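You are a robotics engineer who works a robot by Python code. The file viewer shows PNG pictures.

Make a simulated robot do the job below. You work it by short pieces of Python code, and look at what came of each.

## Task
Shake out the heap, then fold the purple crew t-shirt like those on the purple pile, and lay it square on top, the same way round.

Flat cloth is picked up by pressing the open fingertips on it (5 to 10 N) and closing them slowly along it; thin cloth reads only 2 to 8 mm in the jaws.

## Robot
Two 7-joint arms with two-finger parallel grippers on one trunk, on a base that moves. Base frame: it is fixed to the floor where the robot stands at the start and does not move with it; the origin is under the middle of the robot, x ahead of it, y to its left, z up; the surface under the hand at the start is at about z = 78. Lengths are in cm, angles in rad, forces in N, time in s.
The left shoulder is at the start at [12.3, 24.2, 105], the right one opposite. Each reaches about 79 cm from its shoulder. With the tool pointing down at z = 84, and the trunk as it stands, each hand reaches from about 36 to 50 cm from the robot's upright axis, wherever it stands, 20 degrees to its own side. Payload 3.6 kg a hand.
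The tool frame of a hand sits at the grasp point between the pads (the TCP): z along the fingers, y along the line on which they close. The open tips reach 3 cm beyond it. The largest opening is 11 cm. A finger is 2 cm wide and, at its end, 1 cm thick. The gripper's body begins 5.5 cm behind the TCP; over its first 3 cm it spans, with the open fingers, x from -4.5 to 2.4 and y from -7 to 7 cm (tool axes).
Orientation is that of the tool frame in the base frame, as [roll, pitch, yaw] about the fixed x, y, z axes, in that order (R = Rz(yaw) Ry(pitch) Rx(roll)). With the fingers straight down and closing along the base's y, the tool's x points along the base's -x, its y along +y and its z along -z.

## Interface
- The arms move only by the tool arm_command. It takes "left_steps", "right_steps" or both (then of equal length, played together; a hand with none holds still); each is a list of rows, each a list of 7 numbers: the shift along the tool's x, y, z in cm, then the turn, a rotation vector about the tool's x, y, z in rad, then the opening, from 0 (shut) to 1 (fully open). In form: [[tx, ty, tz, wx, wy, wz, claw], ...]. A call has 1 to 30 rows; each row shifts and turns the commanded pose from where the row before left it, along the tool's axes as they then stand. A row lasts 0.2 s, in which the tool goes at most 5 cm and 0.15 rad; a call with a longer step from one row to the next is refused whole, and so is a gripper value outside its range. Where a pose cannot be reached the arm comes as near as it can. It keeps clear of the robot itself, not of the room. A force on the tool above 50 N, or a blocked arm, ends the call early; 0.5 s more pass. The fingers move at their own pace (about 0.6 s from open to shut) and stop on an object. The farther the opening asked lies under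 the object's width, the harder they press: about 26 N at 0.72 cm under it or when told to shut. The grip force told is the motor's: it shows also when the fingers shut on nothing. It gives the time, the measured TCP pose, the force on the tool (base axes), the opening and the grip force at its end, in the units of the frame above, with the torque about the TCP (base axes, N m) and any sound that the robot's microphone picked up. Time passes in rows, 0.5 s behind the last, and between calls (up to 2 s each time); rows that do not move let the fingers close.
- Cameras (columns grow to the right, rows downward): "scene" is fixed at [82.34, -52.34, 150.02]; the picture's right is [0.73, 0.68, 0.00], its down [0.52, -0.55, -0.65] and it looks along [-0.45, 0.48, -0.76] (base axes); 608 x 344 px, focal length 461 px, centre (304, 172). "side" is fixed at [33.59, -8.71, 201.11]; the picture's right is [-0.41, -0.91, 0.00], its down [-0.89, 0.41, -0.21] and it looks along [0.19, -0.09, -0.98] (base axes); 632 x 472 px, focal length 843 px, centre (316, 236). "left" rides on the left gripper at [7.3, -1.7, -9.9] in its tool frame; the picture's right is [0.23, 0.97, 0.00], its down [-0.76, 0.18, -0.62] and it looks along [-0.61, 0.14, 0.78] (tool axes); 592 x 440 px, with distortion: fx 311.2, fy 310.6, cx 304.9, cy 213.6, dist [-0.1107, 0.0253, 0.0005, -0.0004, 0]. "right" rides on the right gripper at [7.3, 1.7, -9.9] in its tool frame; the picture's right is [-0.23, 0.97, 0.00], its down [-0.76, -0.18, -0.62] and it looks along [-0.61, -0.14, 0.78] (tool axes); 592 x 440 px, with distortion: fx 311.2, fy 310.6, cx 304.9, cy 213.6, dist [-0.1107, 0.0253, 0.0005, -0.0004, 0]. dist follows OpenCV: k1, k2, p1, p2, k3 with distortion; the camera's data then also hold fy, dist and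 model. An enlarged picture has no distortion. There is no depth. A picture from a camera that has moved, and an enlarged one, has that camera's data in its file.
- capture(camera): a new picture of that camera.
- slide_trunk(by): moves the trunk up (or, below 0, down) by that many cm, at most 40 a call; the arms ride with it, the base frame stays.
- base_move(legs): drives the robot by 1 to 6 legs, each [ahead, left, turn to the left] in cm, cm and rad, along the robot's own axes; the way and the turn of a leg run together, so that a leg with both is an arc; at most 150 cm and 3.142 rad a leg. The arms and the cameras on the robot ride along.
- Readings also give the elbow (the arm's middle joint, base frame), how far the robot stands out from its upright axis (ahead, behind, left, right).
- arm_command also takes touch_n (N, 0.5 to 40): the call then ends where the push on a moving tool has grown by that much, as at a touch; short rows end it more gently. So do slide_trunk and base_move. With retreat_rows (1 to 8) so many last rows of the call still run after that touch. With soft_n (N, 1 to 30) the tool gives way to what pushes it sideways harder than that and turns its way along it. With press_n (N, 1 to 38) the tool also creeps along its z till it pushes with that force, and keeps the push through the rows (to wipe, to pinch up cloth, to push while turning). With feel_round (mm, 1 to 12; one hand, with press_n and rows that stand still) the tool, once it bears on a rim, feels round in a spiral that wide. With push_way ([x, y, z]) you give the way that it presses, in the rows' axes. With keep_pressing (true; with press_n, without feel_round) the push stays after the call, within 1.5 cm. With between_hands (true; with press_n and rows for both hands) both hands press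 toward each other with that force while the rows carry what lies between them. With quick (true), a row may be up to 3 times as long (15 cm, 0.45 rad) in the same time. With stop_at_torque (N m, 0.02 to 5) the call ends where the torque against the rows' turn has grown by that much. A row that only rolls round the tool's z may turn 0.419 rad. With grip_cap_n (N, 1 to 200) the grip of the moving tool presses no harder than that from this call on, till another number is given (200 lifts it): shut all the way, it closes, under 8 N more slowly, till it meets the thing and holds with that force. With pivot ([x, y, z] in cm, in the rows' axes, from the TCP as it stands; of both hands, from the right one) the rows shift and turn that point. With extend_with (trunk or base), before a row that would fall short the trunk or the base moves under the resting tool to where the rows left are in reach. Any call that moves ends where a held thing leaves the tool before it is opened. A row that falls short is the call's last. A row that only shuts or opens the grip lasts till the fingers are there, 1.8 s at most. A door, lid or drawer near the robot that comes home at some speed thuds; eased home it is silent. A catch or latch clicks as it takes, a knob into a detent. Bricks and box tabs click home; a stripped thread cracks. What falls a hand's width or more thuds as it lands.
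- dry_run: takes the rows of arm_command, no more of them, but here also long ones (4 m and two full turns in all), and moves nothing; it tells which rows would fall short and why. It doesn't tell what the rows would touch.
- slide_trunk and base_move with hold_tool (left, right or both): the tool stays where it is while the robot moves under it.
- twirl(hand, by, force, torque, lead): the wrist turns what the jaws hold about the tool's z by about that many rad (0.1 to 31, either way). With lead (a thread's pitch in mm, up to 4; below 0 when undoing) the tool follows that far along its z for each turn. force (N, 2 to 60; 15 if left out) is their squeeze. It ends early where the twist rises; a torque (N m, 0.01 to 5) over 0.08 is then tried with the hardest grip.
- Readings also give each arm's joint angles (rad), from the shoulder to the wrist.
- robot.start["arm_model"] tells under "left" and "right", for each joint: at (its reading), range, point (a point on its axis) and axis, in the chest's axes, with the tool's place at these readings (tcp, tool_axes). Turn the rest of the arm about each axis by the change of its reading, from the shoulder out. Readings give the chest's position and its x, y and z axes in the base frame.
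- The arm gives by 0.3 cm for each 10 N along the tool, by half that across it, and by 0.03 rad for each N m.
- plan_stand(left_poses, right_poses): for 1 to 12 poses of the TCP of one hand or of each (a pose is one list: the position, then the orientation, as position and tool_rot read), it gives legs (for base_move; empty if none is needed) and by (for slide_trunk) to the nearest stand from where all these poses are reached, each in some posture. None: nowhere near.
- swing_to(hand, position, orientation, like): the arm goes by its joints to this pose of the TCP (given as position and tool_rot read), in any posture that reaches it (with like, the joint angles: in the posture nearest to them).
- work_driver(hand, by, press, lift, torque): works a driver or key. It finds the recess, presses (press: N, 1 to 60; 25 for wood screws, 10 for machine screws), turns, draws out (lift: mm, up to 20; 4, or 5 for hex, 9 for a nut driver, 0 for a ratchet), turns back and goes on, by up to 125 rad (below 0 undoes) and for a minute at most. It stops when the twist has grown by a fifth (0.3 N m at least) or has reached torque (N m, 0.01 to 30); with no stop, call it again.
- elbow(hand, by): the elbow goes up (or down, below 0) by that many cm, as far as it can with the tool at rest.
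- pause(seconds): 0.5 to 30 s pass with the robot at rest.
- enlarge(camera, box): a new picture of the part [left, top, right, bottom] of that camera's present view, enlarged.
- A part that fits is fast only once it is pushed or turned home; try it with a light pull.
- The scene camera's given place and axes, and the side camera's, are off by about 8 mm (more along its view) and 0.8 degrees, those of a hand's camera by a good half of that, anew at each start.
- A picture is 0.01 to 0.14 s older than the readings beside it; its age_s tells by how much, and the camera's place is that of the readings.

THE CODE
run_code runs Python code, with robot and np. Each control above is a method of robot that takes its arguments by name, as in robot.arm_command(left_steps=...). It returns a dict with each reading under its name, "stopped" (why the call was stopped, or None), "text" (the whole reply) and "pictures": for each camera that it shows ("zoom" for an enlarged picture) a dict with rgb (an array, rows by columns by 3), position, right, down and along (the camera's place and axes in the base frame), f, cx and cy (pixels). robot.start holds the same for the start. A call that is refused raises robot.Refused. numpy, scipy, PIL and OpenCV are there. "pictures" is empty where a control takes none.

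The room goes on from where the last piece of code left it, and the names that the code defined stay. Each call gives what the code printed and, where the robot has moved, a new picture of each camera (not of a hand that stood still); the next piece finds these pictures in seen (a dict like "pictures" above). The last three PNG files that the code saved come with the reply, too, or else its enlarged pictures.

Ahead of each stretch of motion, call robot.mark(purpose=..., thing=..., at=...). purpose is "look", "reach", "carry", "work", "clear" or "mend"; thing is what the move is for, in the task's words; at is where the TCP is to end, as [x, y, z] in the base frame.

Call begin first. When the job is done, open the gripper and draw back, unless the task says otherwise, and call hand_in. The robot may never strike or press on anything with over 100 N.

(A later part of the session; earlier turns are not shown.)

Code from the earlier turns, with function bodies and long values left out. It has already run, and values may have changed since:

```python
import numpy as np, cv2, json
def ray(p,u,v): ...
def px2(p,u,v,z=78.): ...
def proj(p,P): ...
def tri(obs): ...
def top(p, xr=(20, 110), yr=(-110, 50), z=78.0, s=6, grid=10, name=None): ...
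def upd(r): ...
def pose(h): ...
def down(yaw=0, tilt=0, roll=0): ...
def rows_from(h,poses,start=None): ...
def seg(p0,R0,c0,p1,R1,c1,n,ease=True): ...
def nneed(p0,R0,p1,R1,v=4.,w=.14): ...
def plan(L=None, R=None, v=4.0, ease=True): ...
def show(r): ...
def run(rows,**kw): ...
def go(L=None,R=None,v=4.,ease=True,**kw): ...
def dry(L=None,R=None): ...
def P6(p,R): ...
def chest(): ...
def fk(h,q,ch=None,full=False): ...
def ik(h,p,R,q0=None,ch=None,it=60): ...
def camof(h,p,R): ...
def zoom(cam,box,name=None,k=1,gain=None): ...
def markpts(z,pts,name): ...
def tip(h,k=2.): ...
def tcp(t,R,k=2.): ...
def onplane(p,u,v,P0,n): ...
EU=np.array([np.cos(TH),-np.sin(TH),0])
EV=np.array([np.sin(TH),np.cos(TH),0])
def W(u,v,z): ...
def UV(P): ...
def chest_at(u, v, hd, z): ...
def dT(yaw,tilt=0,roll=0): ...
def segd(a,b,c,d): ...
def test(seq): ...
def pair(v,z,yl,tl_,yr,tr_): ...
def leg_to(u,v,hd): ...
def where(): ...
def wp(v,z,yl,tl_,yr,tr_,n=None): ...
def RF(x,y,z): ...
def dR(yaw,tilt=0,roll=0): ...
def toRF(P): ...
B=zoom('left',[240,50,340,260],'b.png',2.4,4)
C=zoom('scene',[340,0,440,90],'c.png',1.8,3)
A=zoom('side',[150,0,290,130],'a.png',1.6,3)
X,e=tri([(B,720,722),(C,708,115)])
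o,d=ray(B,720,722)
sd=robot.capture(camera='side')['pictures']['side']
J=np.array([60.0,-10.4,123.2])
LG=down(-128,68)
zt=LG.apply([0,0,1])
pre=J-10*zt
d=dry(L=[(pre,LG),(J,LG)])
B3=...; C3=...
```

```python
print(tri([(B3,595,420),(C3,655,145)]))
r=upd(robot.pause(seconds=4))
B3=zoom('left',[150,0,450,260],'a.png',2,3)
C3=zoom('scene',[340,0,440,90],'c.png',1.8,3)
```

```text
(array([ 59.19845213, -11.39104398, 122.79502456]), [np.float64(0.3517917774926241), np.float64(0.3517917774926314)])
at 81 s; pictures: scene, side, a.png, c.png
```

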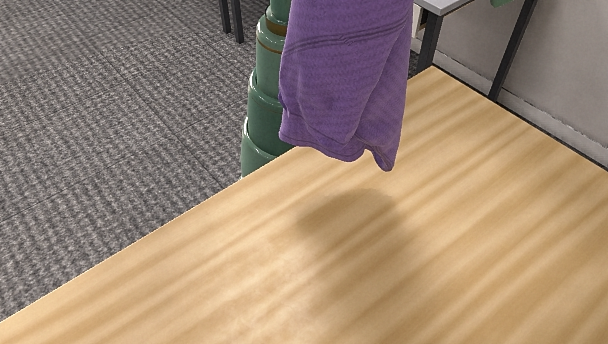

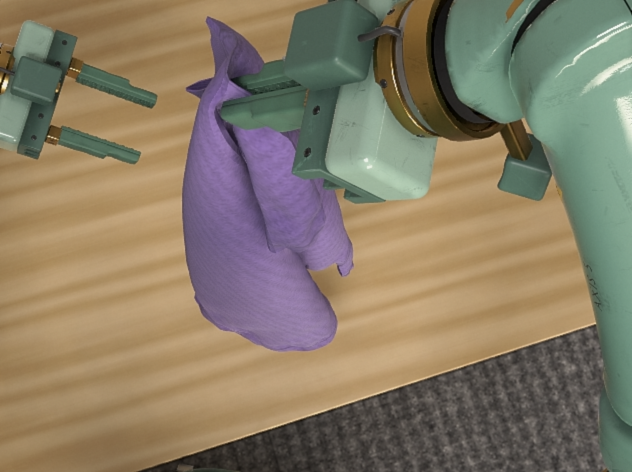

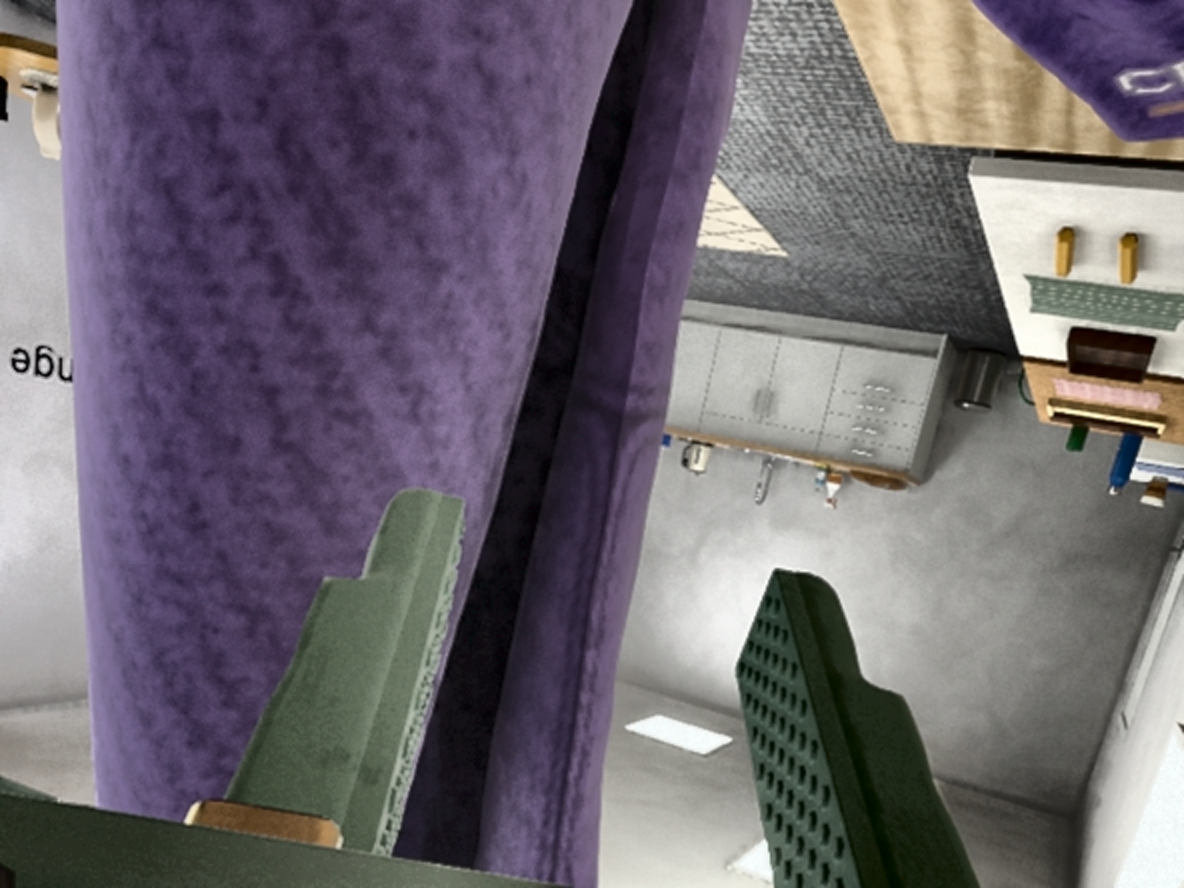

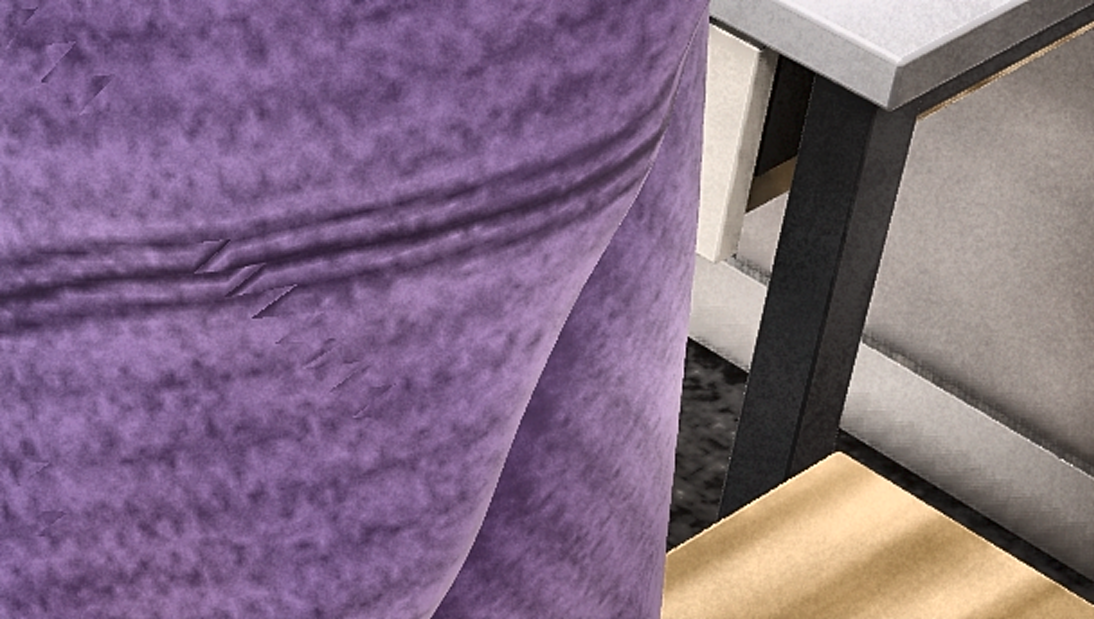

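```python
J,e=tri([(B3,615,420),(C3,657,143)]);print(J,e)
yt=LG.apply([0,1,0]);print(yt)
G=J+.45*yt+np.array([0,0,.5])
r=go(L=[(G,LG,.37,6),(None,None,0,1)])
```

```text
[ 59.41744792 -11.64176112 122.83989431] [np.float64(0.18639174962015645), np.float64(0.1863917496201872)]
[ 0.78801075 -0.61566148  0.        ]
t=82.7 stop=None
 left p=[59.67, -11.96, 123.34] rot=[-3.131, 1.189, 0.915] F=[-0.2, 0.0, 0.0] w=0.27 g=25.9 q=[1.129, 0.129, -0.728, 0.654, 2.358, -1.641, -0.953]
 right p=[49.5, -14.34, 158.98] rot=[3.141, 0.787, -2.199] F=[0.0, -0.3, -0.9] w=0.24 g=26.7 q=[1.89, 0.283, -0.988, 0.915, 2.677, -2.077, 0.07]
 base [10.51, 19.11, -0.594] chest [10.78, 18.82, 143.51] trunk [-54.9, 21.4]
 left joints allow a turn about the tool's z of: [2.094, -4.014]
at 83 s; pictures: scene, left, side
```

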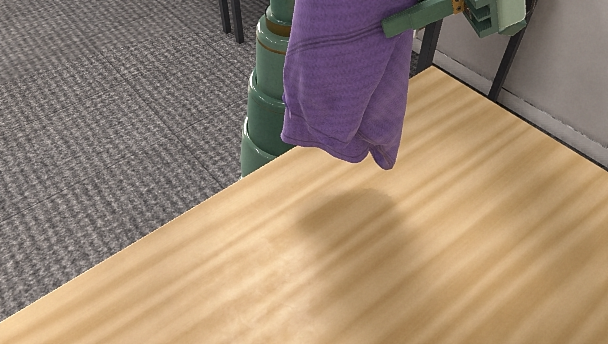

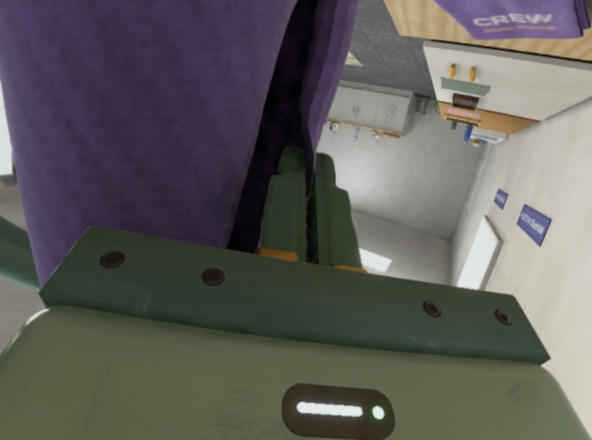

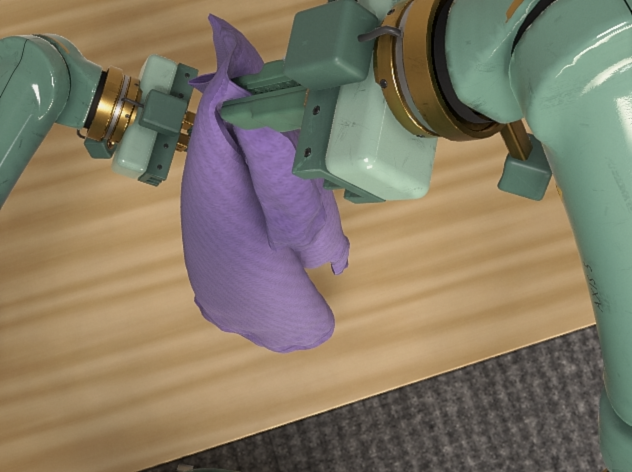

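```python
uc=27.5;hw=18
st0=(-26,16,-27.1,143.5)
print(UV(tip('left')),UV(tip('right')))
mid=(st0,(W(36,2,134),dT(-150,20)),(W(13,-2,156),dT(35,30)))
test([mid,(st0,*pair(8,150,-170,-30,5,15)),(st0,*pair(15,147,-175,-35,5,15)),(st0,*pair(2,132,-175,-40,5,10)),(st0,*pair(-8,121,-175,-45,5,10)),
      ((-22,-6,-28,143),*pair(-8,121,-175,-45,5,10)),((-22,-6,-28,108),*pair(-8,121,-175,-45,5,10)),((-22,-6,-28,108),*pair(-26,100,-180,-45,0,5)),((-22,-6,-28,108),*pair(-45,82,-190,-40,0,0))])
def wq(t,R,c=0,n=None): return (tcp(t,R),R,c)+((n,) if n else ())
l2,r2=pair(8,150,-170,-30,5,15)
L=[wq(*mid[1]),wq(*l2)];R=[wq(*mid[2]),wq(*r2)]
print(np.linalg.norm(mid[1][0]-mid[2][0]))
d=dry(L,R)
```

```text
[ 25.56891941 -10.39806996 122.5948657 ] [ 17.41196927 -11.16681524 157.56805384]
(-26, 16, -27.1, 143.5)  | l [ 1.6 -0.   0.1  0.4  1.3 -2.6 -0.9] e=3.2 0.14 | r [ 2.1  0.3 -1.3  1.4  2.5 -1.9  0.8] e=0.0 0.00 gap 25
(-26, 16, -27.1, 143.5)  | l [ 1.9  0.  -0.6  0.4  1.  -2.1 -1.7] e=1.5 0.04 | r [ 2.3  0.  -1.5  1.4  2.7 -1.9  1.5] e=0.0 0.00 gap 15
(-26, 16, -27.1, 143.5)  | l [ 1.5  0.3 -0.5  1.   1.2 -2.5 -1.5] e=0.0 0.00 | r [ 2.3 -0.2 -1.5  1.4  2.6 -1.8  1.5] e=0.0 0.00 gap 16
(-26, 16, -27.1, 143.5)  | l [ 1.4  0.1 -0.8  0.8  0.9 -1.9 -1.6] e=0.0 0.00 | r [ 2.   0.2 -1.7  1.8  2.3 -1.6  1.5] e=0.0 0.00 gap 18
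(-26, 16, -27.1, 143.5)  | l [ 1.4 -0.2 -1.2  0.4  0.8 -1.3 -1.5] e=2.9 0.06 | r [ 1.8  0.4 -1.8  1.9  2.  -1.5  1.3] e=0.0 0.00 gap 18
(-22, -6, -28, 143)  | l [ 1.1  0.6 -1.   1.6  1.  -1.9 -1.2] e=0.0 0.00 | r [ 1.8 -0.2 -1.8  1.8  2.  -1.4  1.8] e=0.0 0.00 gap 21
(-22, -6, -28, 108)  | l [ 2.2  0.7 -1.2  1.6  2.3 -2.8 -0.7] e=0.0 0.00 | r [ 2.6 -0.2 -1.1  1.4  2.8 -2.2  2. ] e=2.3 0.17 gap 21
(-22, -6, -28, 108)  | l [ 1.6  0.2 -0.9  1.5  1.4 -2.6 -0.9] e=0.0 0.00 | r [ 2.1  0.3 -1.3  2.1  2.6 -2.1  2.1] e=0.0 0.00 gap 22
(-22, -6, -28, 108)  | l [ 1.7 -0.4 -1.6  0.3  1.1 -1.2 -1.6] e=1.5 0.06 | r [ 1.4  0.8 -1.2  2.1  2.1 -2.1  1.5] e=0.0 0.00 gap 21
32.07802986469089
left hand would fall short: row 1, 2 (row 1: the arm is stretched; short by 12.6 cm and 0.628 rad; the last pose is in reach with the trunk moved by 5.0 cm; with extend_with the robot looks for a place from which the rows are in reach)
at 85 s; pictures: scene, side
```

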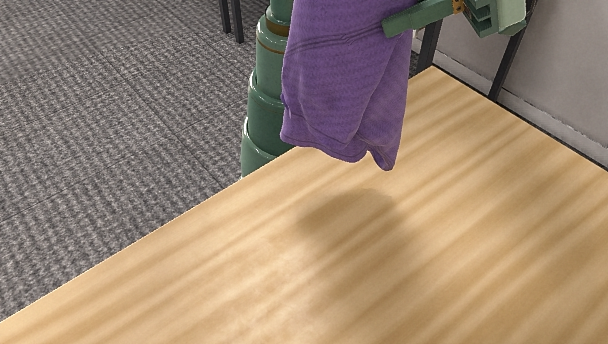

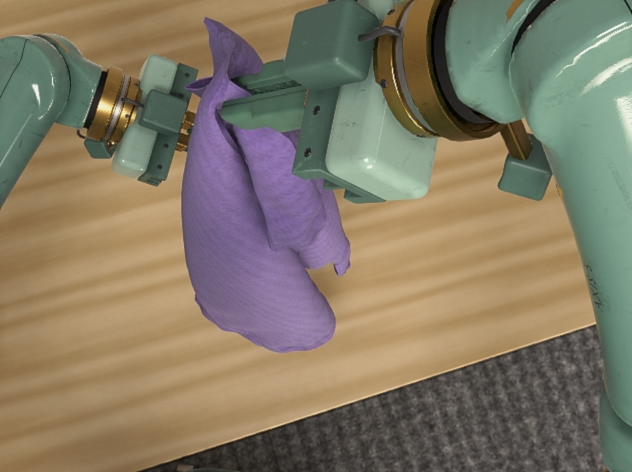

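```python
uc=27.3;hw=17.8
pts=[((W(26,4,132),dT(-138,25)),(W(13,-7,157),dT(45,32))),((W(36,14,144),dT(-160,-28)),(W(9,2,152),dT(22,22))),pair(15,148,-175,-50,3,18)]
test([(st0,l,r) for l,r in pts])
L=[wq(*l) for l,r in pts];R=[wq(*r) for l,r in pts]
print([np.linalg.norm(l[0]-r[0]) for l,r in pts])
d=dry(L,R)
if 'every row' in d['text']:
    robot.mark(purpose='work',thing='spread the t-shirt by its shoulders',at=list(map(float,L[-1][0])))
    r=go(L,R,ease=False,v=5);where()
```

```text
(-26, 16, -27.1, 143.5)  | l [ 1.5  0.5 -1.1  1.2  2.5 -2.2 -0.4] e=0.0 0.00 | r [ 2.   0.4 -1.2  1.3  2.6 -2.   0.5] e=0.0 0.00 gap 28
(-26, 16, -27.1, 143.5)  | l [ 1.8  0.5 -1.2  1.3  2.3 -2.8 -0.5] e=0.0 0.00 | r [ 2.2  0.3 -1.4  1.6  2.6 -1.9  1.2] e=0.0 0.00 gap 22
(-26, 16, -27.1, 143.5)  | l [ 1.5  0.4 -0.7  1.3  1.2 -2.3 -1.5] e=0.0 0.00 | r [ 2.4 -0.1 -1.5  1.4  2.6 -1.8  1.6] e=0.0 0.00 gap 17
[np.float64(30.248966924508345), np.float64(30.610455730027926), np.float64(35.599999999999994)]
every row is in reach
t=90.4 stop=None
 left p=[79.5, 9.53, 149.33] rot=[-3.138, -0.876, -0.04] F=[-0.3, 0.3, -1.4] w=0.24 g=25.8 q=[1.723, 0.571, -1.187, 1.316, 1.435, -2.096, -1.37]
 right p=[45.16, 13.77, 149.91] rot=[-3.135, 0.316, 3.072] F=[0.1, -0.3, -0.9] w=0.24 g=26.0 q=[2.361, -0.154, -1.553, 1.381, 2.606, -1.747, 1.583]
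 base [10.51, 19.12, -0.594] chest [10.79, 18.88, 143.6] trunk [-54.9, 21.4]
 left joints allow a turn about the tool's z of: [1.571, -5.411]
 right joints allow a turn about the tool's z of: [1.745, -5.411]
stand u,v,hd [-26.   16.1] -27.1 tips [ 45.1  15.1 148. ] [  9.6  15.  148. ]
at 91 s; pictures: scene, right, left, side
```

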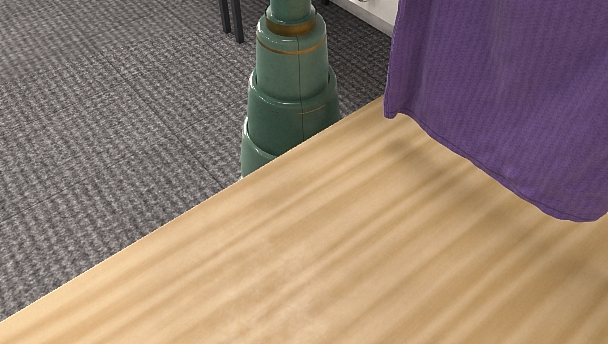

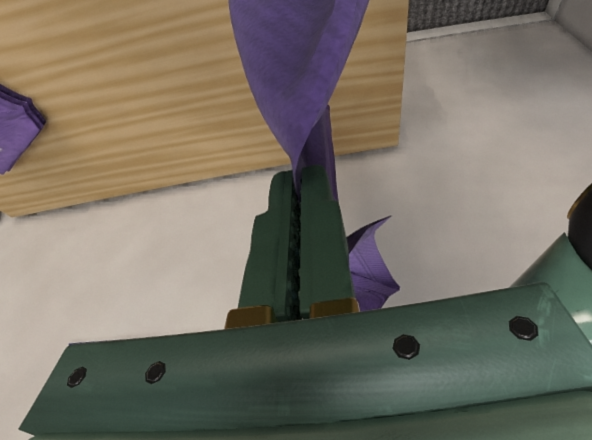

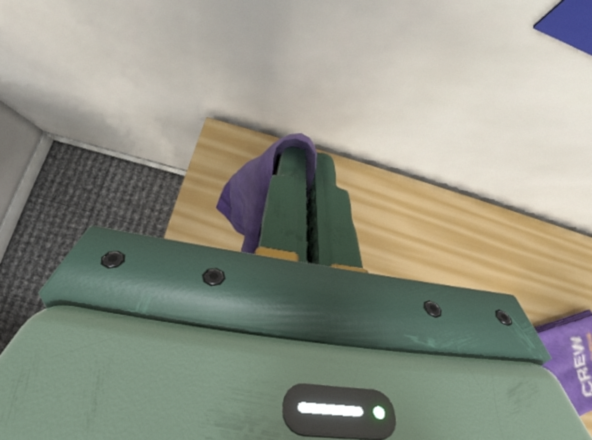

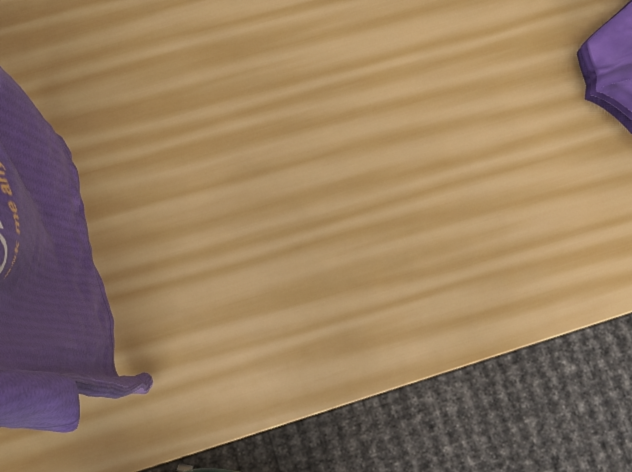

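```python
print(UV(tri([(seen['side'],150,380),(seen['scene'],390,118)])[0]),UV(tri([(seen['side'],70,150),(seen['scene'],560,218)])[0]))
pl,Rl=pose('left');pr,Rr=pose('right')
a=EU;nrm=-EV
offs=[(0,1,.6),(0,2,1.2),(4,5,1.2),(4,5,1.2),(-2,0,1.2),(-2,0,1.2),(4,5,1.2),(4,5,1.2),(-2,0,1.2),(-2,0,1.2),(0,0,1.2),(0,0,1.2)]
PL=[(pl+w*a+nrm*n+[0,0,z],Rl,0) for n,z,w in offs];PR=[(pr-w*a+nrm*n+[0,0,z],Rr,0) for n,z,w in offs]
rows=dict(left_steps=rows_from('left',PL),right_steps=rows_from('right',PR))
d=robot.dry_run(**rows);print(d['text'])
if 'every row' in d['text']:
    robot.mark(purpose='work',thing='shake out the t-shirt',at=list(map(float,pr)))
    r=run(rows,quick=True);where()
```

```text
[11.6290921  11.50115079 86.08264506] [46.6361684  13.99729926 86.8777594 ]
every row is in reach
t=95.9 stop=None
 left p=[80.8, 9.47, 149.32] rot=[3.136, -0.878, -0.033] F=[-0.3, 0.0, -1.4] w=0.24 g=25.8 q=[1.702, 0.548, -1.145, 1.253, 1.375, -2.056, -1.438]
 right p=[44.03, 14.0, 149.86] rot=[-3.138, 0.313, 3.073] F=[0.3, -0.2, -0.7] w=0.24 g=25.7 q=[2.374, -0.136, -1.546, 1.428, 2.613, -1.737, 1.607]
 base [10.51, 19.12, -0.594] chest [10.78, 18.85, 143.6] trunk [-54.9, 21.4]
 left joints allow a turn about the tool's z of: [1.571, -5.411]
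 right joints allow a turn about the tool's z of: [1.571, -5.411]
stand u,v,hd [-26.   16.1] -27.1 tips [ 46.4  15.1 148. ] [  8.5  15.1 148. ]
at 96 s; pictures: scene, right, left, side
```

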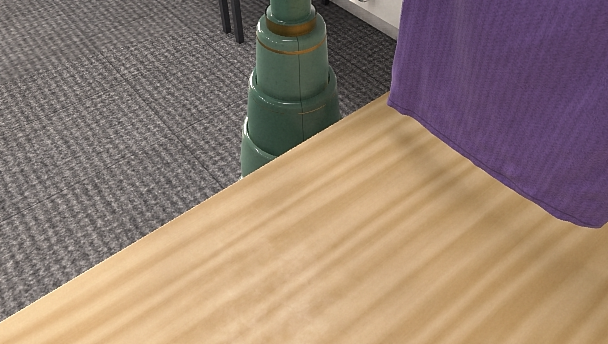

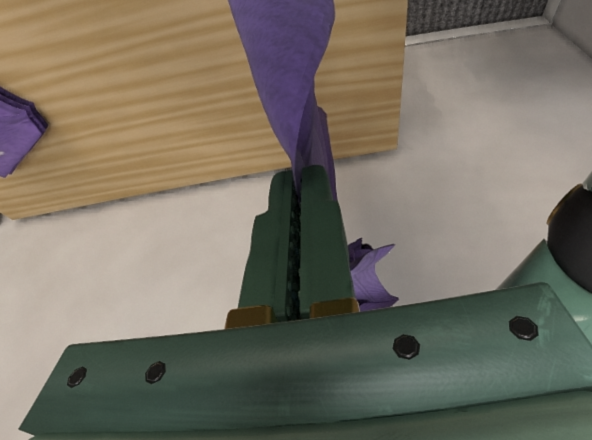

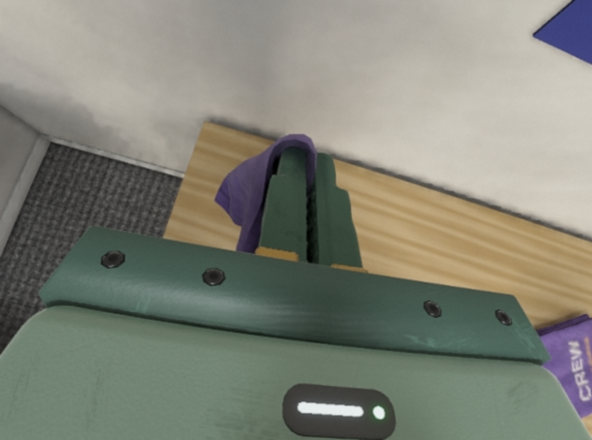

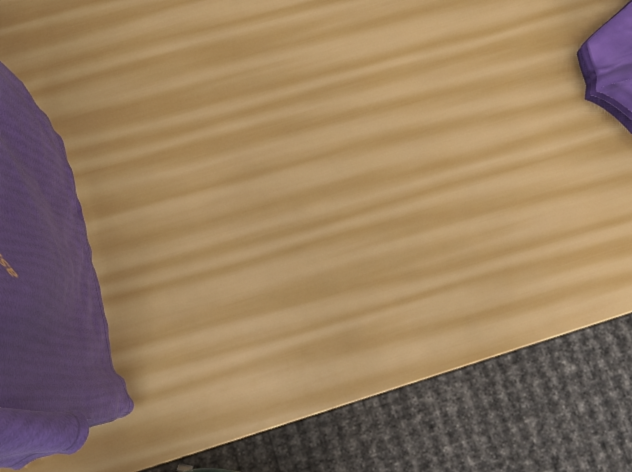

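```python
uc=27.3;hw=19.7
pts=[pair(14,142,-175,-53,3,16),pair(-5,123,-180,-64,3,10)]
L=[wq(*l) for l,r in pts];R=[wq(*r) for l,r in pts]
test([(st0,l,r) for l,r in pts])
d=dry(L,R)
if 'every row' in d['text']:
    robot.mark(purpose='carry',thing='lay the t-shirt flat, face down',at=list(map(float,L[-1][0])))
    r=go(L,R,ease=False,v=4.5);where()
```

```text
(-26, 16, -27.1, 143.5)  | l [ 1.6  0.6 -1.2  1.3  1.2 -1.9 -1.4] e=0.0 0.00 | r [ 2.3 -0.1 -1.6  1.6  2.5 -1.6  1.7] e=0.0 0.00 gap 21
(-26, 16, -27.1, 143.5)  | l [ 1.4 -0.  -1.5  0.6  0.6 -1.3 -1.3] e=0.0 0.00 | r [ 1.9  0.4 -1.9  1.9  2.  -1.4  1.4] e=0.0 0.00 gap 19
every row is in reach
t=100.9 stop=None
 left p=[78.54, -10.45, 123.78] rot=[-3.126, -1.113, -0.134] F=[-1.2, 0.6, -1.5] w=0.24 g=26.3 q=[1.363, -0.054, -1.492, 0.539, 0.597, -1.25, -1.321]
 right p=[40.89, -6.02, 124.9] rot=[3.141, 0.173, 3.07] F=[0.7, -0.6, 0.0] w=0.24 g=25.8 q=[1.857, 0.372, -1.864, 1.934, 2.004, -1.436, 1.438]
 base [10.51, 19.11, -0.594] chest [10.73, 18.73, 143.5] trunk [-54.9, 21.4]
 left joints allow a turn about the tool's z of: [1.745, -4.712]
 right joints allow a turn about the tool's z of: [2.269, -4.712]
stand u,v,hd [-26.   16.1] -27.1 tips [ 46.9  -5.  122.9] [  7.5  -5.2 122.9]
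at 101 s; pictures: scene, right, left, side
```

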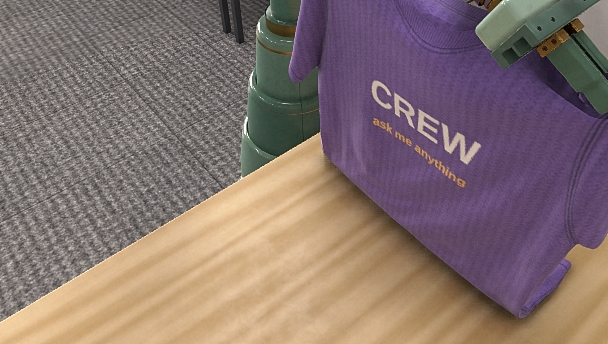

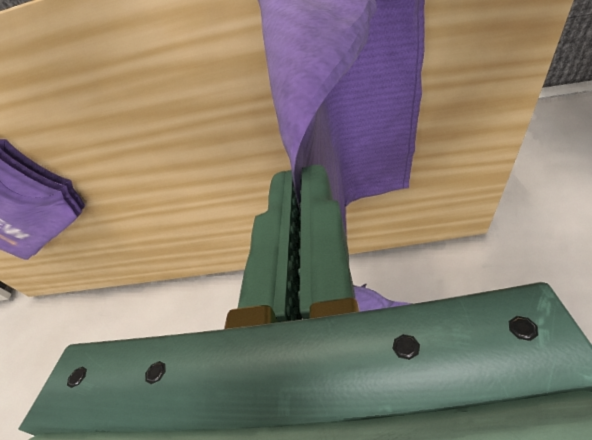

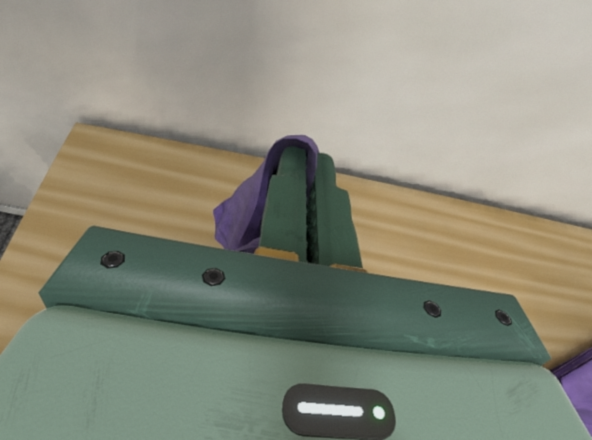

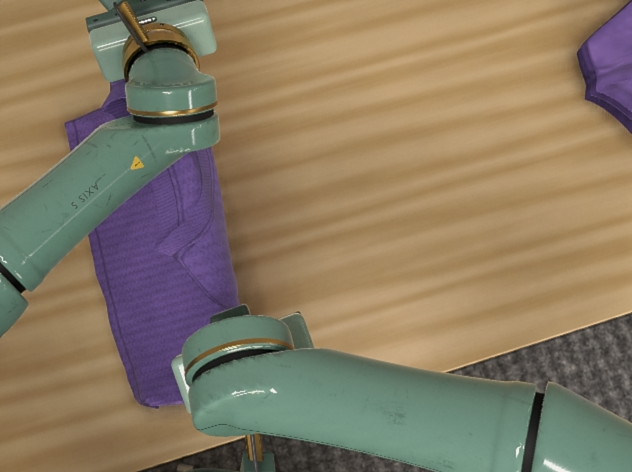

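```python
for vb,ub,zt in[(-7,-23,112),(-9,-22,110),(-8,-22,114)]:
    s1=(ub,vb,-27,143.5);s2=(ub,vb,-27,zt)
    test([(s1,*pair(-5,123,-180,-64,3,10)),(s2,*pair(-5,123,-180,-64,3,10)),(s2,*pair(-27,101,-185,-55,0,10)),(s2,*pair(-47,81,-195,-52,0,10))]);print()
```

```text
(-23, -7, -27, 143.5)  | l [ 1.2  0.8 -1.4  1.7  0.7 -1.6 -1.1] e=0.0 0.00 | r [ 1.9 -0.3 -1.8  1.7  2.1 -1.4  1.9] e=0.0 0.00 gap 21
(-23, -7, -27, 112)  | l [ 1.9  0.8 -1.   1.9  1.6 -2.4 -1.2] e=0.0 0.00 | r [ 2.5 -0.3 -1.   1.3  2.8 -2.4  2.3] e=1.2 0.11 gap 20
(-23, -7, -27, 112)  | l [ 1.6  0.3 -1.3  1.5  1.1 -2.  -1.1] e=0.0 0.00 | r [ 1.8  0.3 -1.2  2.3  2.5 -2.3  2.3] e=0.0 0.00 gap 24
(-23, -7, -27, 112)  | l [ 1.6 -0.3 -2.   0.4  1.1 -1.  -1.4] e=9.5 0.08 | r [ 0.8  0.8 -0.7  2.2  1.7 -2.3  1.3] e=0.0 0.00 gap 29

(-22, -9, -27, 143.5)  | l [ 1.2  0.9 -1.4  1.8  0.7 -1.6 -1.1] e=0.0 0.00 | r [ 1.9 -0.3 -1.8  1.7  2.1 -1.4  1.9] e=0.0 0.00 gap 21
(-22, -9, -27, 110)  | l [ 2.   0.9 -1.   1.9  1.7 -2.5 -1.1] e=0.0 0.00 | r [ 2.6 -0.4 -1.   1.3  2.8 -2.4  2.3] e=1.0 0.11 gap 21
(-22, -9, -27, 110)  | l [ 1.7  0.4 -1.2  1.6  1.2 -2.2 -1.1] e=0.0 0.00 | r [ 1.9  0.3 -1.2  2.3  2.6 -2.3  2.4] e=0.0 0.00 gap 24
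(-22, -9, -27, 110)  | l [ 1.5 -0.4 -1.6  0.3  0.7 -1.  -1.6] e=1.0 0.03 | r [ 0.8  0.8 -0.7  2.3  1.8 -2.3  1.5] e=0.0 0.00 gap 25

(-22, -8, -27, 143.5)  | l [ 1.2  0.9 -1.4  1.8  0.7 -1.6 -1.1] e=0.0 0.00 | r [ 1.9 -0.3 -1.8  1.7  2.1 -1.4  1.9] e=0.0 0.00 gap 21
(-22, -8, -27, 114)  | l [ 1.9  0.9 -1.   2.   1.6 -2.4 -1.1] e=0.0 0.00 | r [ 2.5 -0.4 -1.   1.4  2.8 -2.4  2.3] e=0.9 0.07 gap 21
(-22, -8, -27, 114)  | l [ 1.6  0.4 -1.3  1.5  1.1 -2.  -1.1] e=0.0 0.00 | r [ 1.7  0.3 -1.2  2.3  2.5 -2.4  2.4] e=0.0 0.00 gap 24
(-22, -8, -27, 114)  | l [ 1.5 -0.3 -2.1  0.4  1.1 -0.9 -1.4] e=8.9 0.08 | r [ 0.6  0.7 -0.6  2.2  1.7 -2.3  1.3] e=0.0 0.00 gap 28
at 101 s; pictures: none, as the robot has not moved
```

```python
lg=leg_to(-23,-7,-27);print(lg)
robot.mark(purpose='carry',thing='lay the t-shirt flat, face down',at=list(map(float,pose('left')[0])))
r=upd(robot.base_move(legs=[lg],hold_tool='both'));show(r);where()
if not r['stopped']:
    r=upd(robot.slide_trunk(by=-24,hold_tool='both'));show(r);where()
```

```text
[13.187792913497864, -19.177217026373533, 0.0013610360219026285]
t=107.7 stop=None
 left p=[78.19, -10.35, 123.8] rot=[-3.129, -1.114, -0.127] F=[-0.9, 0.5, -1.3] w=0.24 g=26.1 q=[1.244, 0.834, -1.459, 1.716, 0.67, -1.59, -1.101]
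 right p=[40.55, -5.97, 124.93] rot=[3.142, 0.177, 3.075] F=[0.9, -0.6, -0.4] w=0.24 g=26.0 q=[1.93, -0.283, -1.787, 1.733, 2.082, -1.415, 1.874]
 base [10.11, -4.3, -0.593] chest [10.59, -4.64, 143.49] trunk [-54.8, 21.5]
stand u,v,hd [-23.6  -7.2] -27.0 tips [ 46.5  -5.  122.9] [  7.2  -5.2 123. ]
t=112.2 stop=None
 left p=[78.17, -10.39, 123.84] rot=[-3.129, -1.114, -0.127] F=[-0.7, 0.3, -1.0] w=0.24 g=25.6 q=[1.742, 0.881, -1.175, 1.892, 1.318, -2.1, -1.23]
 right p=[40.58, -6.03, 125.07] rot=[3.136, 0.176, 3.075] F=[1.0, -0.2, -0.8] w=0.24 g=25.7 q=[2.512, -0.216, -1.393, 1.487, 2.777, -1.873, 1.861]
 base [10.12, -4.3, -0.593] chest [14.39, -7.24, 119.4] trunk [-30.8, 45.5]
stand u,v,hd [-23.6  -7.2] -27.0 tips [ 46.5  -5.  123. ] [  7.2  -5.2 123.1]
at 113 s; pictures: scene, right, left, side
```

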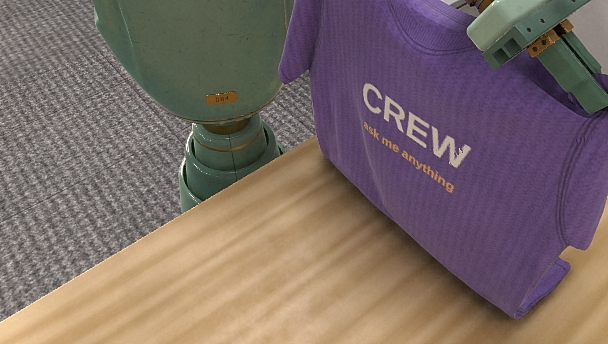

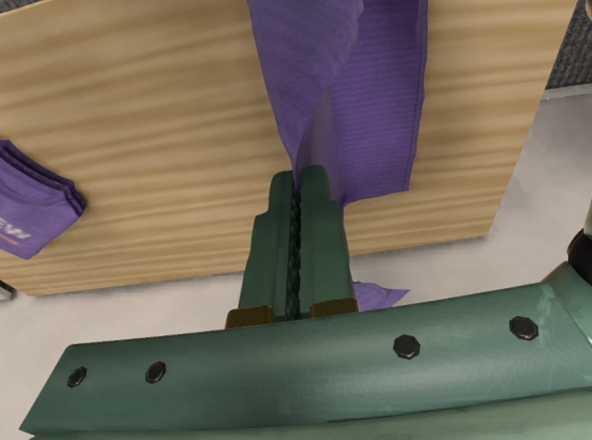

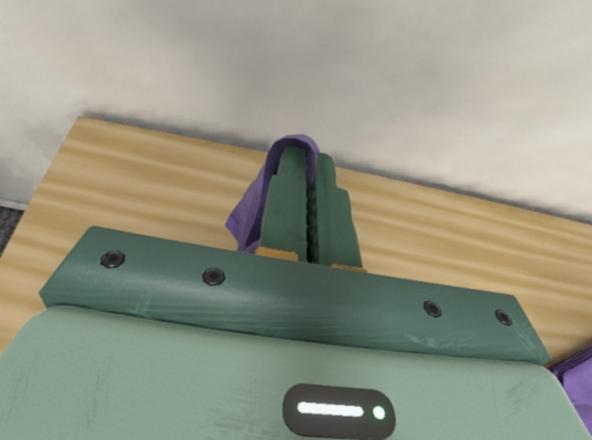

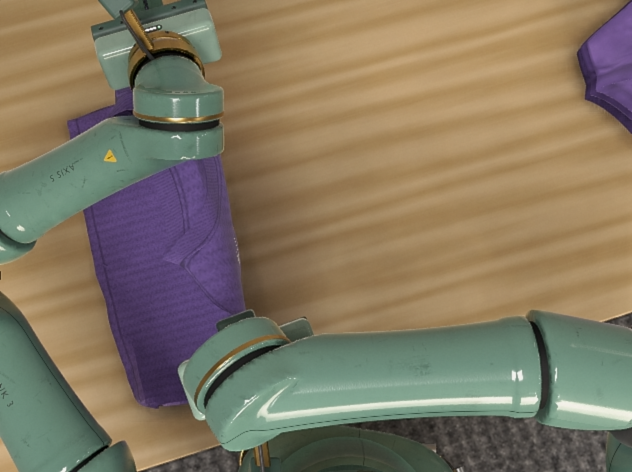

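```python
uc=27.0;hw=19.7
l,r_=pair(-29,101,-185,-60,0,10)
L=[wq(*l)];R=[wq(*r_)]
d=dry(L,R)
if 'every row' in d['text']:
    robot.mark(purpose='carry',thing='lay the t-shirt flat, face down',at=list(map(float,L[-1][0])))
    r=go(L,R,v=4.5);where()
s2=(-23,-25,-20,106)
test([(s2,*pair(-29,101,-185,-60,0,10)),(s2,*pair(-48,81,-195,-50,0,10))])
```

```text
every row is in reach
t=116.5 stop=None
 left p=[75.44, -34.22, 101.94] rot=[-3.135, -1.049, -0.218] F=[-0.9, 0.4, -0.8] w=0.24 g=26.3 q=[1.482, 0.215, -1.445, 1.216, 0.796, -1.669, -1.164]
 right p=[37.68, -29.88, 103.03] rot=[-3.136, 0.178, 3.023] F=[0.5, -0.4, -0.3] w=0.24 g=26.4 q=[1.958, 0.475, -1.717, 2.222, 2.042, -1.632, 1.768]
 base [10.11, -4.3, -0.593] chest [14.34, -7.25, 119.41] trunk [-30.8, 45.5]
 left joints allow a turn about the tool's z of: [2.094, -5.061]
 right joints allow a turn about the tool's z of: [2.269, -5.411]
stand u,v,hd [-23.6  -7.2] -27.0 tips [ 46.6 -29.2 100.9] [  7.2 -29.3 101.1]
(-23, -25, -20, 106)  | l [ 1.7  0.6 -1.2  1.9  1.2 -2.1 -1.2] e=0.0 0.00 | r [ 2.5  0.  -1.4  2.   2.6 -1.7  2.2] e=0.0 0.00 gap 23
(-23, -25, -20, 106)  | l [ 1.5  0.1 -1.4  1.2  0.8 -1.5 -1.4] e=0.0 0.00 | r [ 2.   0.6 -1.9  2.5  1.8 -1.6  2. ] e=0.5 0.02 gap 26
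at 117 s; pictures: scene, right, left, side
```

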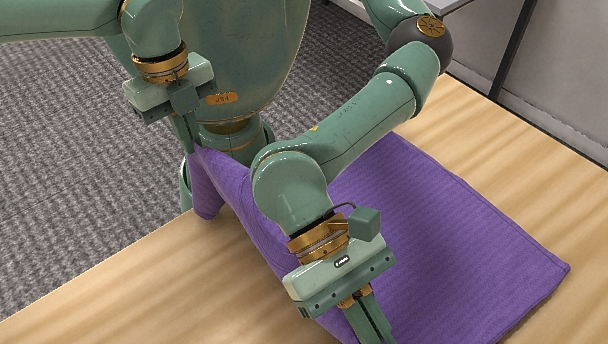

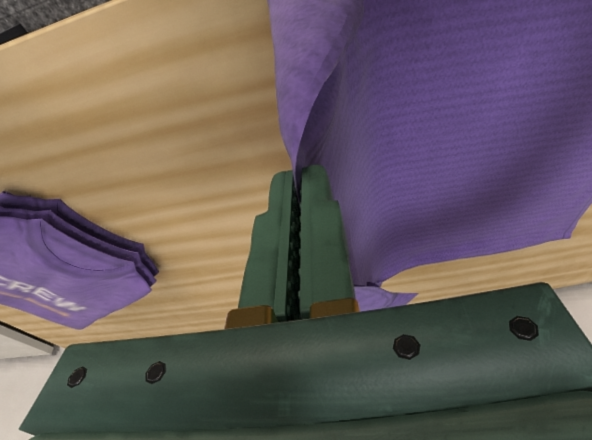

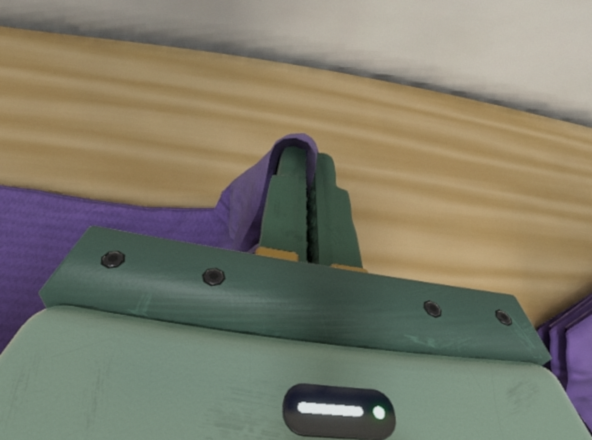

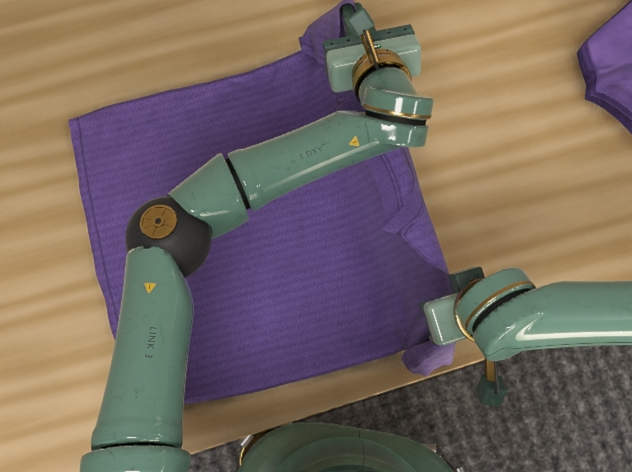

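```python
def fin(v,z,rl=-18,rr=28,tl_=-42): return (W(uc+hw,v,z),dT(-185,tl_,rl)),(W(uc-hw,v,z),dT(0,0,rr))
for s2 in[(-24,-22,-27,106),(-24,-24,-27,107),(-25,-22,-25,105)]:
    test([(s2,*pair(-29,101,-185,-60,0,10)),(s2,*fin(-48,81))])
print(UV(px2(seen['side'],70,120,78.5)),UV(px2(seen['side'],300,50,78.5)),UV(px2(seen['side'],190,404,78.5)),UV(px2(seen['side'],400,355,78.5)))
```

```text
(-24, -22, -27, 106)  | l [ 1.7  0.7 -1.1  2.   1.2 -2.2 -1.1] e=0.0 0.00 | r [ 2.5 -0.  -1.4  2.   2.5 -1.7  2.1] e=0.0 0.00 gap 23
(-24, -22, -27, 106)  | l [ 1.6 -0.1 -1.4  0.7  1.1 -1.8 -1.4] e=0.0 0.00 | r [ 1.6  0.8 -1.5  2.2  2.1 -1.4  1.2] e=0.0 0.00 gap 25
(-24, -24, -27, 107)  | l [ 1.6  0.8 -1.1  2.   1.2 -2.1 -1.1] e=0.0 0.00 | r [ 2.5 -0.1 -1.4  1.9  2.5 -1.7  2.1] e=0.0 0.00 gap 23
(-24, -24, -27, 107)  | l [ 1.6 -0.  -1.4  0.9  1.1 -1.9 -1.4] e=0.0 0.00 | r [ 1.6  0.8 -1.5  2.2  2.  -1.4  1.3] e=0.0 0.00 gap 25
(-25, -22, -25, 105)  | l [ 1.7  0.7 -1.1  1.9  1.2 -2.1 -1.2] e=0.0 0.00 | r [ 2.5  0.  -1.4  2.   2.6 -1.7  2.1] e=0.0 0.00 gap 23
(-25, -22, -25, 105)  | l [ 1.7 -0.2 -1.4  0.6  1.  -1.7 -1.5] e=0.0 0.00 | r [ 1.6  0.9 -1.5  2.2  2.1 -1.5  1.2] e=0.0 0.00 gap 24
[53.67777277 13.85893873 78.5       ] [ 54.02877156 -23.14516247  78.5       ] [ 7.07220205  7.9426019  78.5       ] [  4.60949564 -22.84775139  78.5       ]
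at 117 s; pictures: none, as the robot has not moved
```

```python
robot.mark(purpose='carry',thing='lay the t-shirt flat, face down',at=list(map(float,W(uc+hw,-49,82))))
r=upd(robot.base_move(legs=[leg_to(-24,-24,-27)],hold_tool='both'));print(r['stopped']);where()
if not r['stopped']:
    r=upd(robot.slide_trunk(by=-13,hold_tool='both'));show(r);where()
l,r_=fin(-49,80.8)
l=(l[0]+[0,0,.7],l[1])
L=[wq(*l)];R=[wq(*r_)]
d=dry(L,R)
if 'every row' in d['text'] and not r['stopped']:
    r=go(L,R,v=4);where()
```

```text
None
stand u,v,hd [-23.7 -18.5] -26.9 tips [ 46.7 -29.1 100.9] [  7.3 -29.2 101. ]
t=124.0 stop=None
 left p=[75.49, -34.0, 102.04] rot=[3.13, -1.047, -0.199] F=[-0.8, 0.2, -1.1] w=0.24 g=26.0 q=[1.717, 0.642, -1.215, 1.887, 1.232, -2.162, -1.052]
 right p=[37.75, -29.71, 103.07] rot=[-3.137, 0.174, 3.025] F=[0.7, -0.5, -0.1] w=0.24 g=26.4 q=[2.438, 0.106, -1.445, 2.065, 2.529, -1.738, 2.044]
 base [8.63, -15.53, -0.591] chest [16.92, -21.05, 106.44] trunk [-17.7, 58.6]
stand u,v,hd [-23.7 -18.5] -26.9 tips [ 46.6 -28.9 101. ] [  7.3 -29.1 101.1]
left hand would fall short: row 1 (row 1: the arm is stretched; short by 1.5 cm and 0.017 rad; the last pose is in reach with the trunk moved by -15.0 cm; with extend_with the robot looks for a place from which the rows are in reach)
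at 125 s; pictures: scene, side
```

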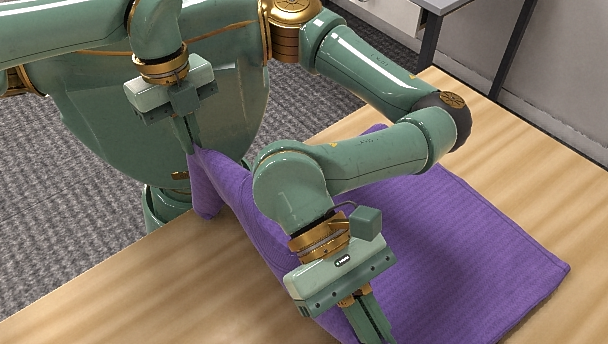

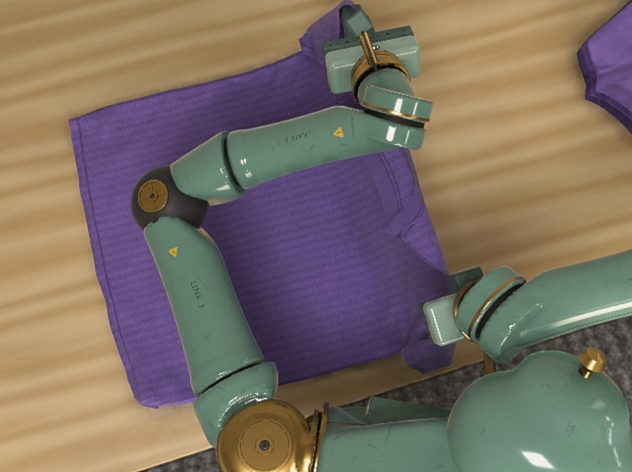

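```python
l,r_=fin(-48.7,80.8,rl=-7,rr=25,tl_=-48)
l=(l[0]+[0,0,.6]-.4*EU,l[1])
L=[wq(*l)];R=[wq(*r_)]
d=dry(L,R)
if 'every row' in d['text']:
    r=go(L,R,v=4);where()
```

```text
every row is in reach
t=127.4 stop=None
 left p=[73.01, -53.89, 82.6] rot=[-2.958, -0.827, -0.349] F=[-0.6, 0.6, -0.8] w=0.24 g=25.6 q=[1.595, -0.129, -1.445, 0.737, 0.92, -1.611, -1.34]
 right p=[35.63, -50.28, 82.64] rot=[2.714, -0.002, 3.013] F=[0.3, -0.2, 0.3] w=0.24 g=25.9 q=[1.587, 0.908, -1.466, 2.138, 2.142, -1.522, 1.157]
 base [8.63, -15.53, -0.591] chest [16.94, -21.08, 106.47] trunk [-17.7, 58.6]
 left joints allow a turn about the tool's z of: [1.745, -4.712]
 right joints allow a turn about the tool's z of: [2.443, -4.887]
stand u,v,hd [-23.7 -18.5] -26.9 tips [ 46.3 -48.8  81.3] [  7.3 -48.9  80.8]
at 128 s; pictures: scene, right, left, side
```

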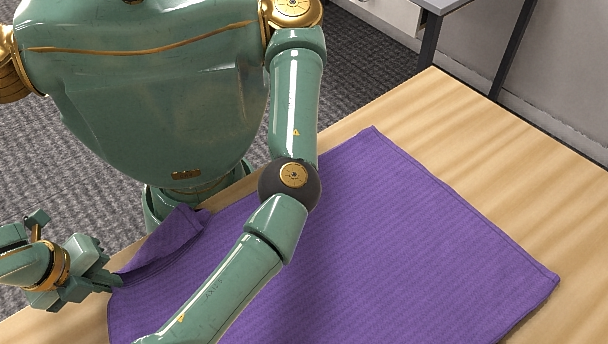

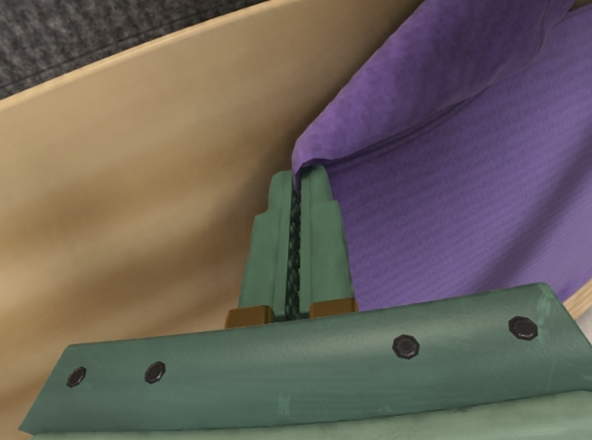

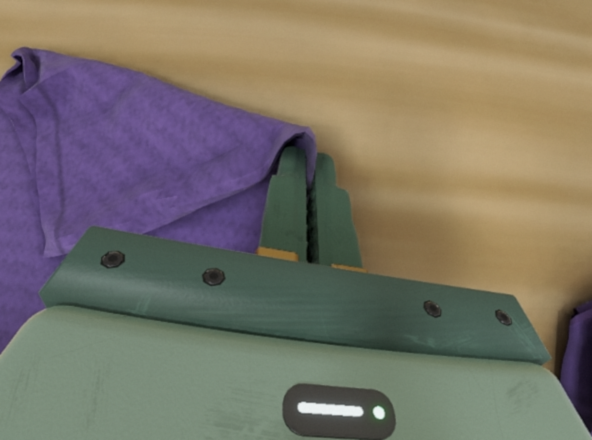

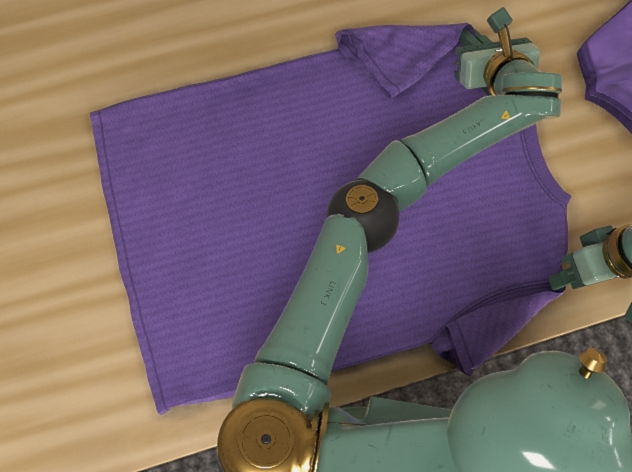

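```python
pl,Rl=pose('left');pr,Rr=pose('right')
L=[(None,None,.25,2),(pl-2*EV+[0,0,7],None,.3,3),(W(38,-5,104),dT(-120,0),.5)]
R=[(None,None,.25,2),(pr-3*EV+[0,0,7],None,.3,3),(W(8,-66,104),dT(10,10),.5)]
d=dry([(L[1][0],Rl),L[2]],[(R[1][0],Rr),R[2]])
if 'every row' in d['text']:
    robot.mark(purpose='clear',thing='t-shirt',at=list(map(float,L[-1][0])))
    r=go(L,R,v=5);where()
    r=upd(robot.base_move(legs=[leg_to(-23,-20,0)]));show(r);where()
```

```text
every row is in reach
t=133.2 stop=None
 left p=[71.33, -9.51, 103.96] rot=[3.14, -0.002, 0.929] F=[-0.4, 0.3, 0.1] w=5.56 g=0.2 q=[2.361, 1.187, -1.658, 1.724, 2.787, -2.475, -0.086]
 right p=[34.32, -66.54, 103.9] rot=[3.135, 0.173, -3.084] F=[0.2, -0.2, 0.1] w=5.48 g=0.0 q=[2.143, 1.049, -1.374, 1.908, 2.613, -2.211, 1.052]
 base [8.63, -15.53, -0.591] chest [16.97, -21.1, 106.31] trunk [-17.7, 58.6]
 left joints allow a turn about the tool's z of: [2.967, -3.491]
 right joints allow a turn about the tool's z of: [2.443, -4.363]
stand u,v,hd [-23.7 -18.5] -26.9 tips [ 37.8  -5.  102. ] [  8.3 -66.  101.9]
t=135.2 stop=None
 left p=[62.11, 17.2, 103.93] rot=[-3.142, -0.004, 1.406] F=[0.0, 0.3, -0.4] w=5.56 g=0.1 q=[2.36, 1.185, -1.658, 1.724, 2.787, -2.475, -0.084]
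 right p=[55.52, -50.38, 103.93] rot=[3.135, 0.173, -2.606] F=[0.3, -0.4, -0.1] w=5.48 g=0.0 q=[2.143, 1.049, -1.374, 1.908, 2.613, -2.21, 1.054]
 base [8.95, -17.2, -0.113] chest [19.17, -18.08, 106.31] trunk [-17.6, 58.7]
stand u,v,hd [-23.2 -20.2] 0.5 tips [ 25.4  20.4 101.9] [ 27.3 -47.2 102. ]
at 135 s; pictures: scene, right, left, side
```

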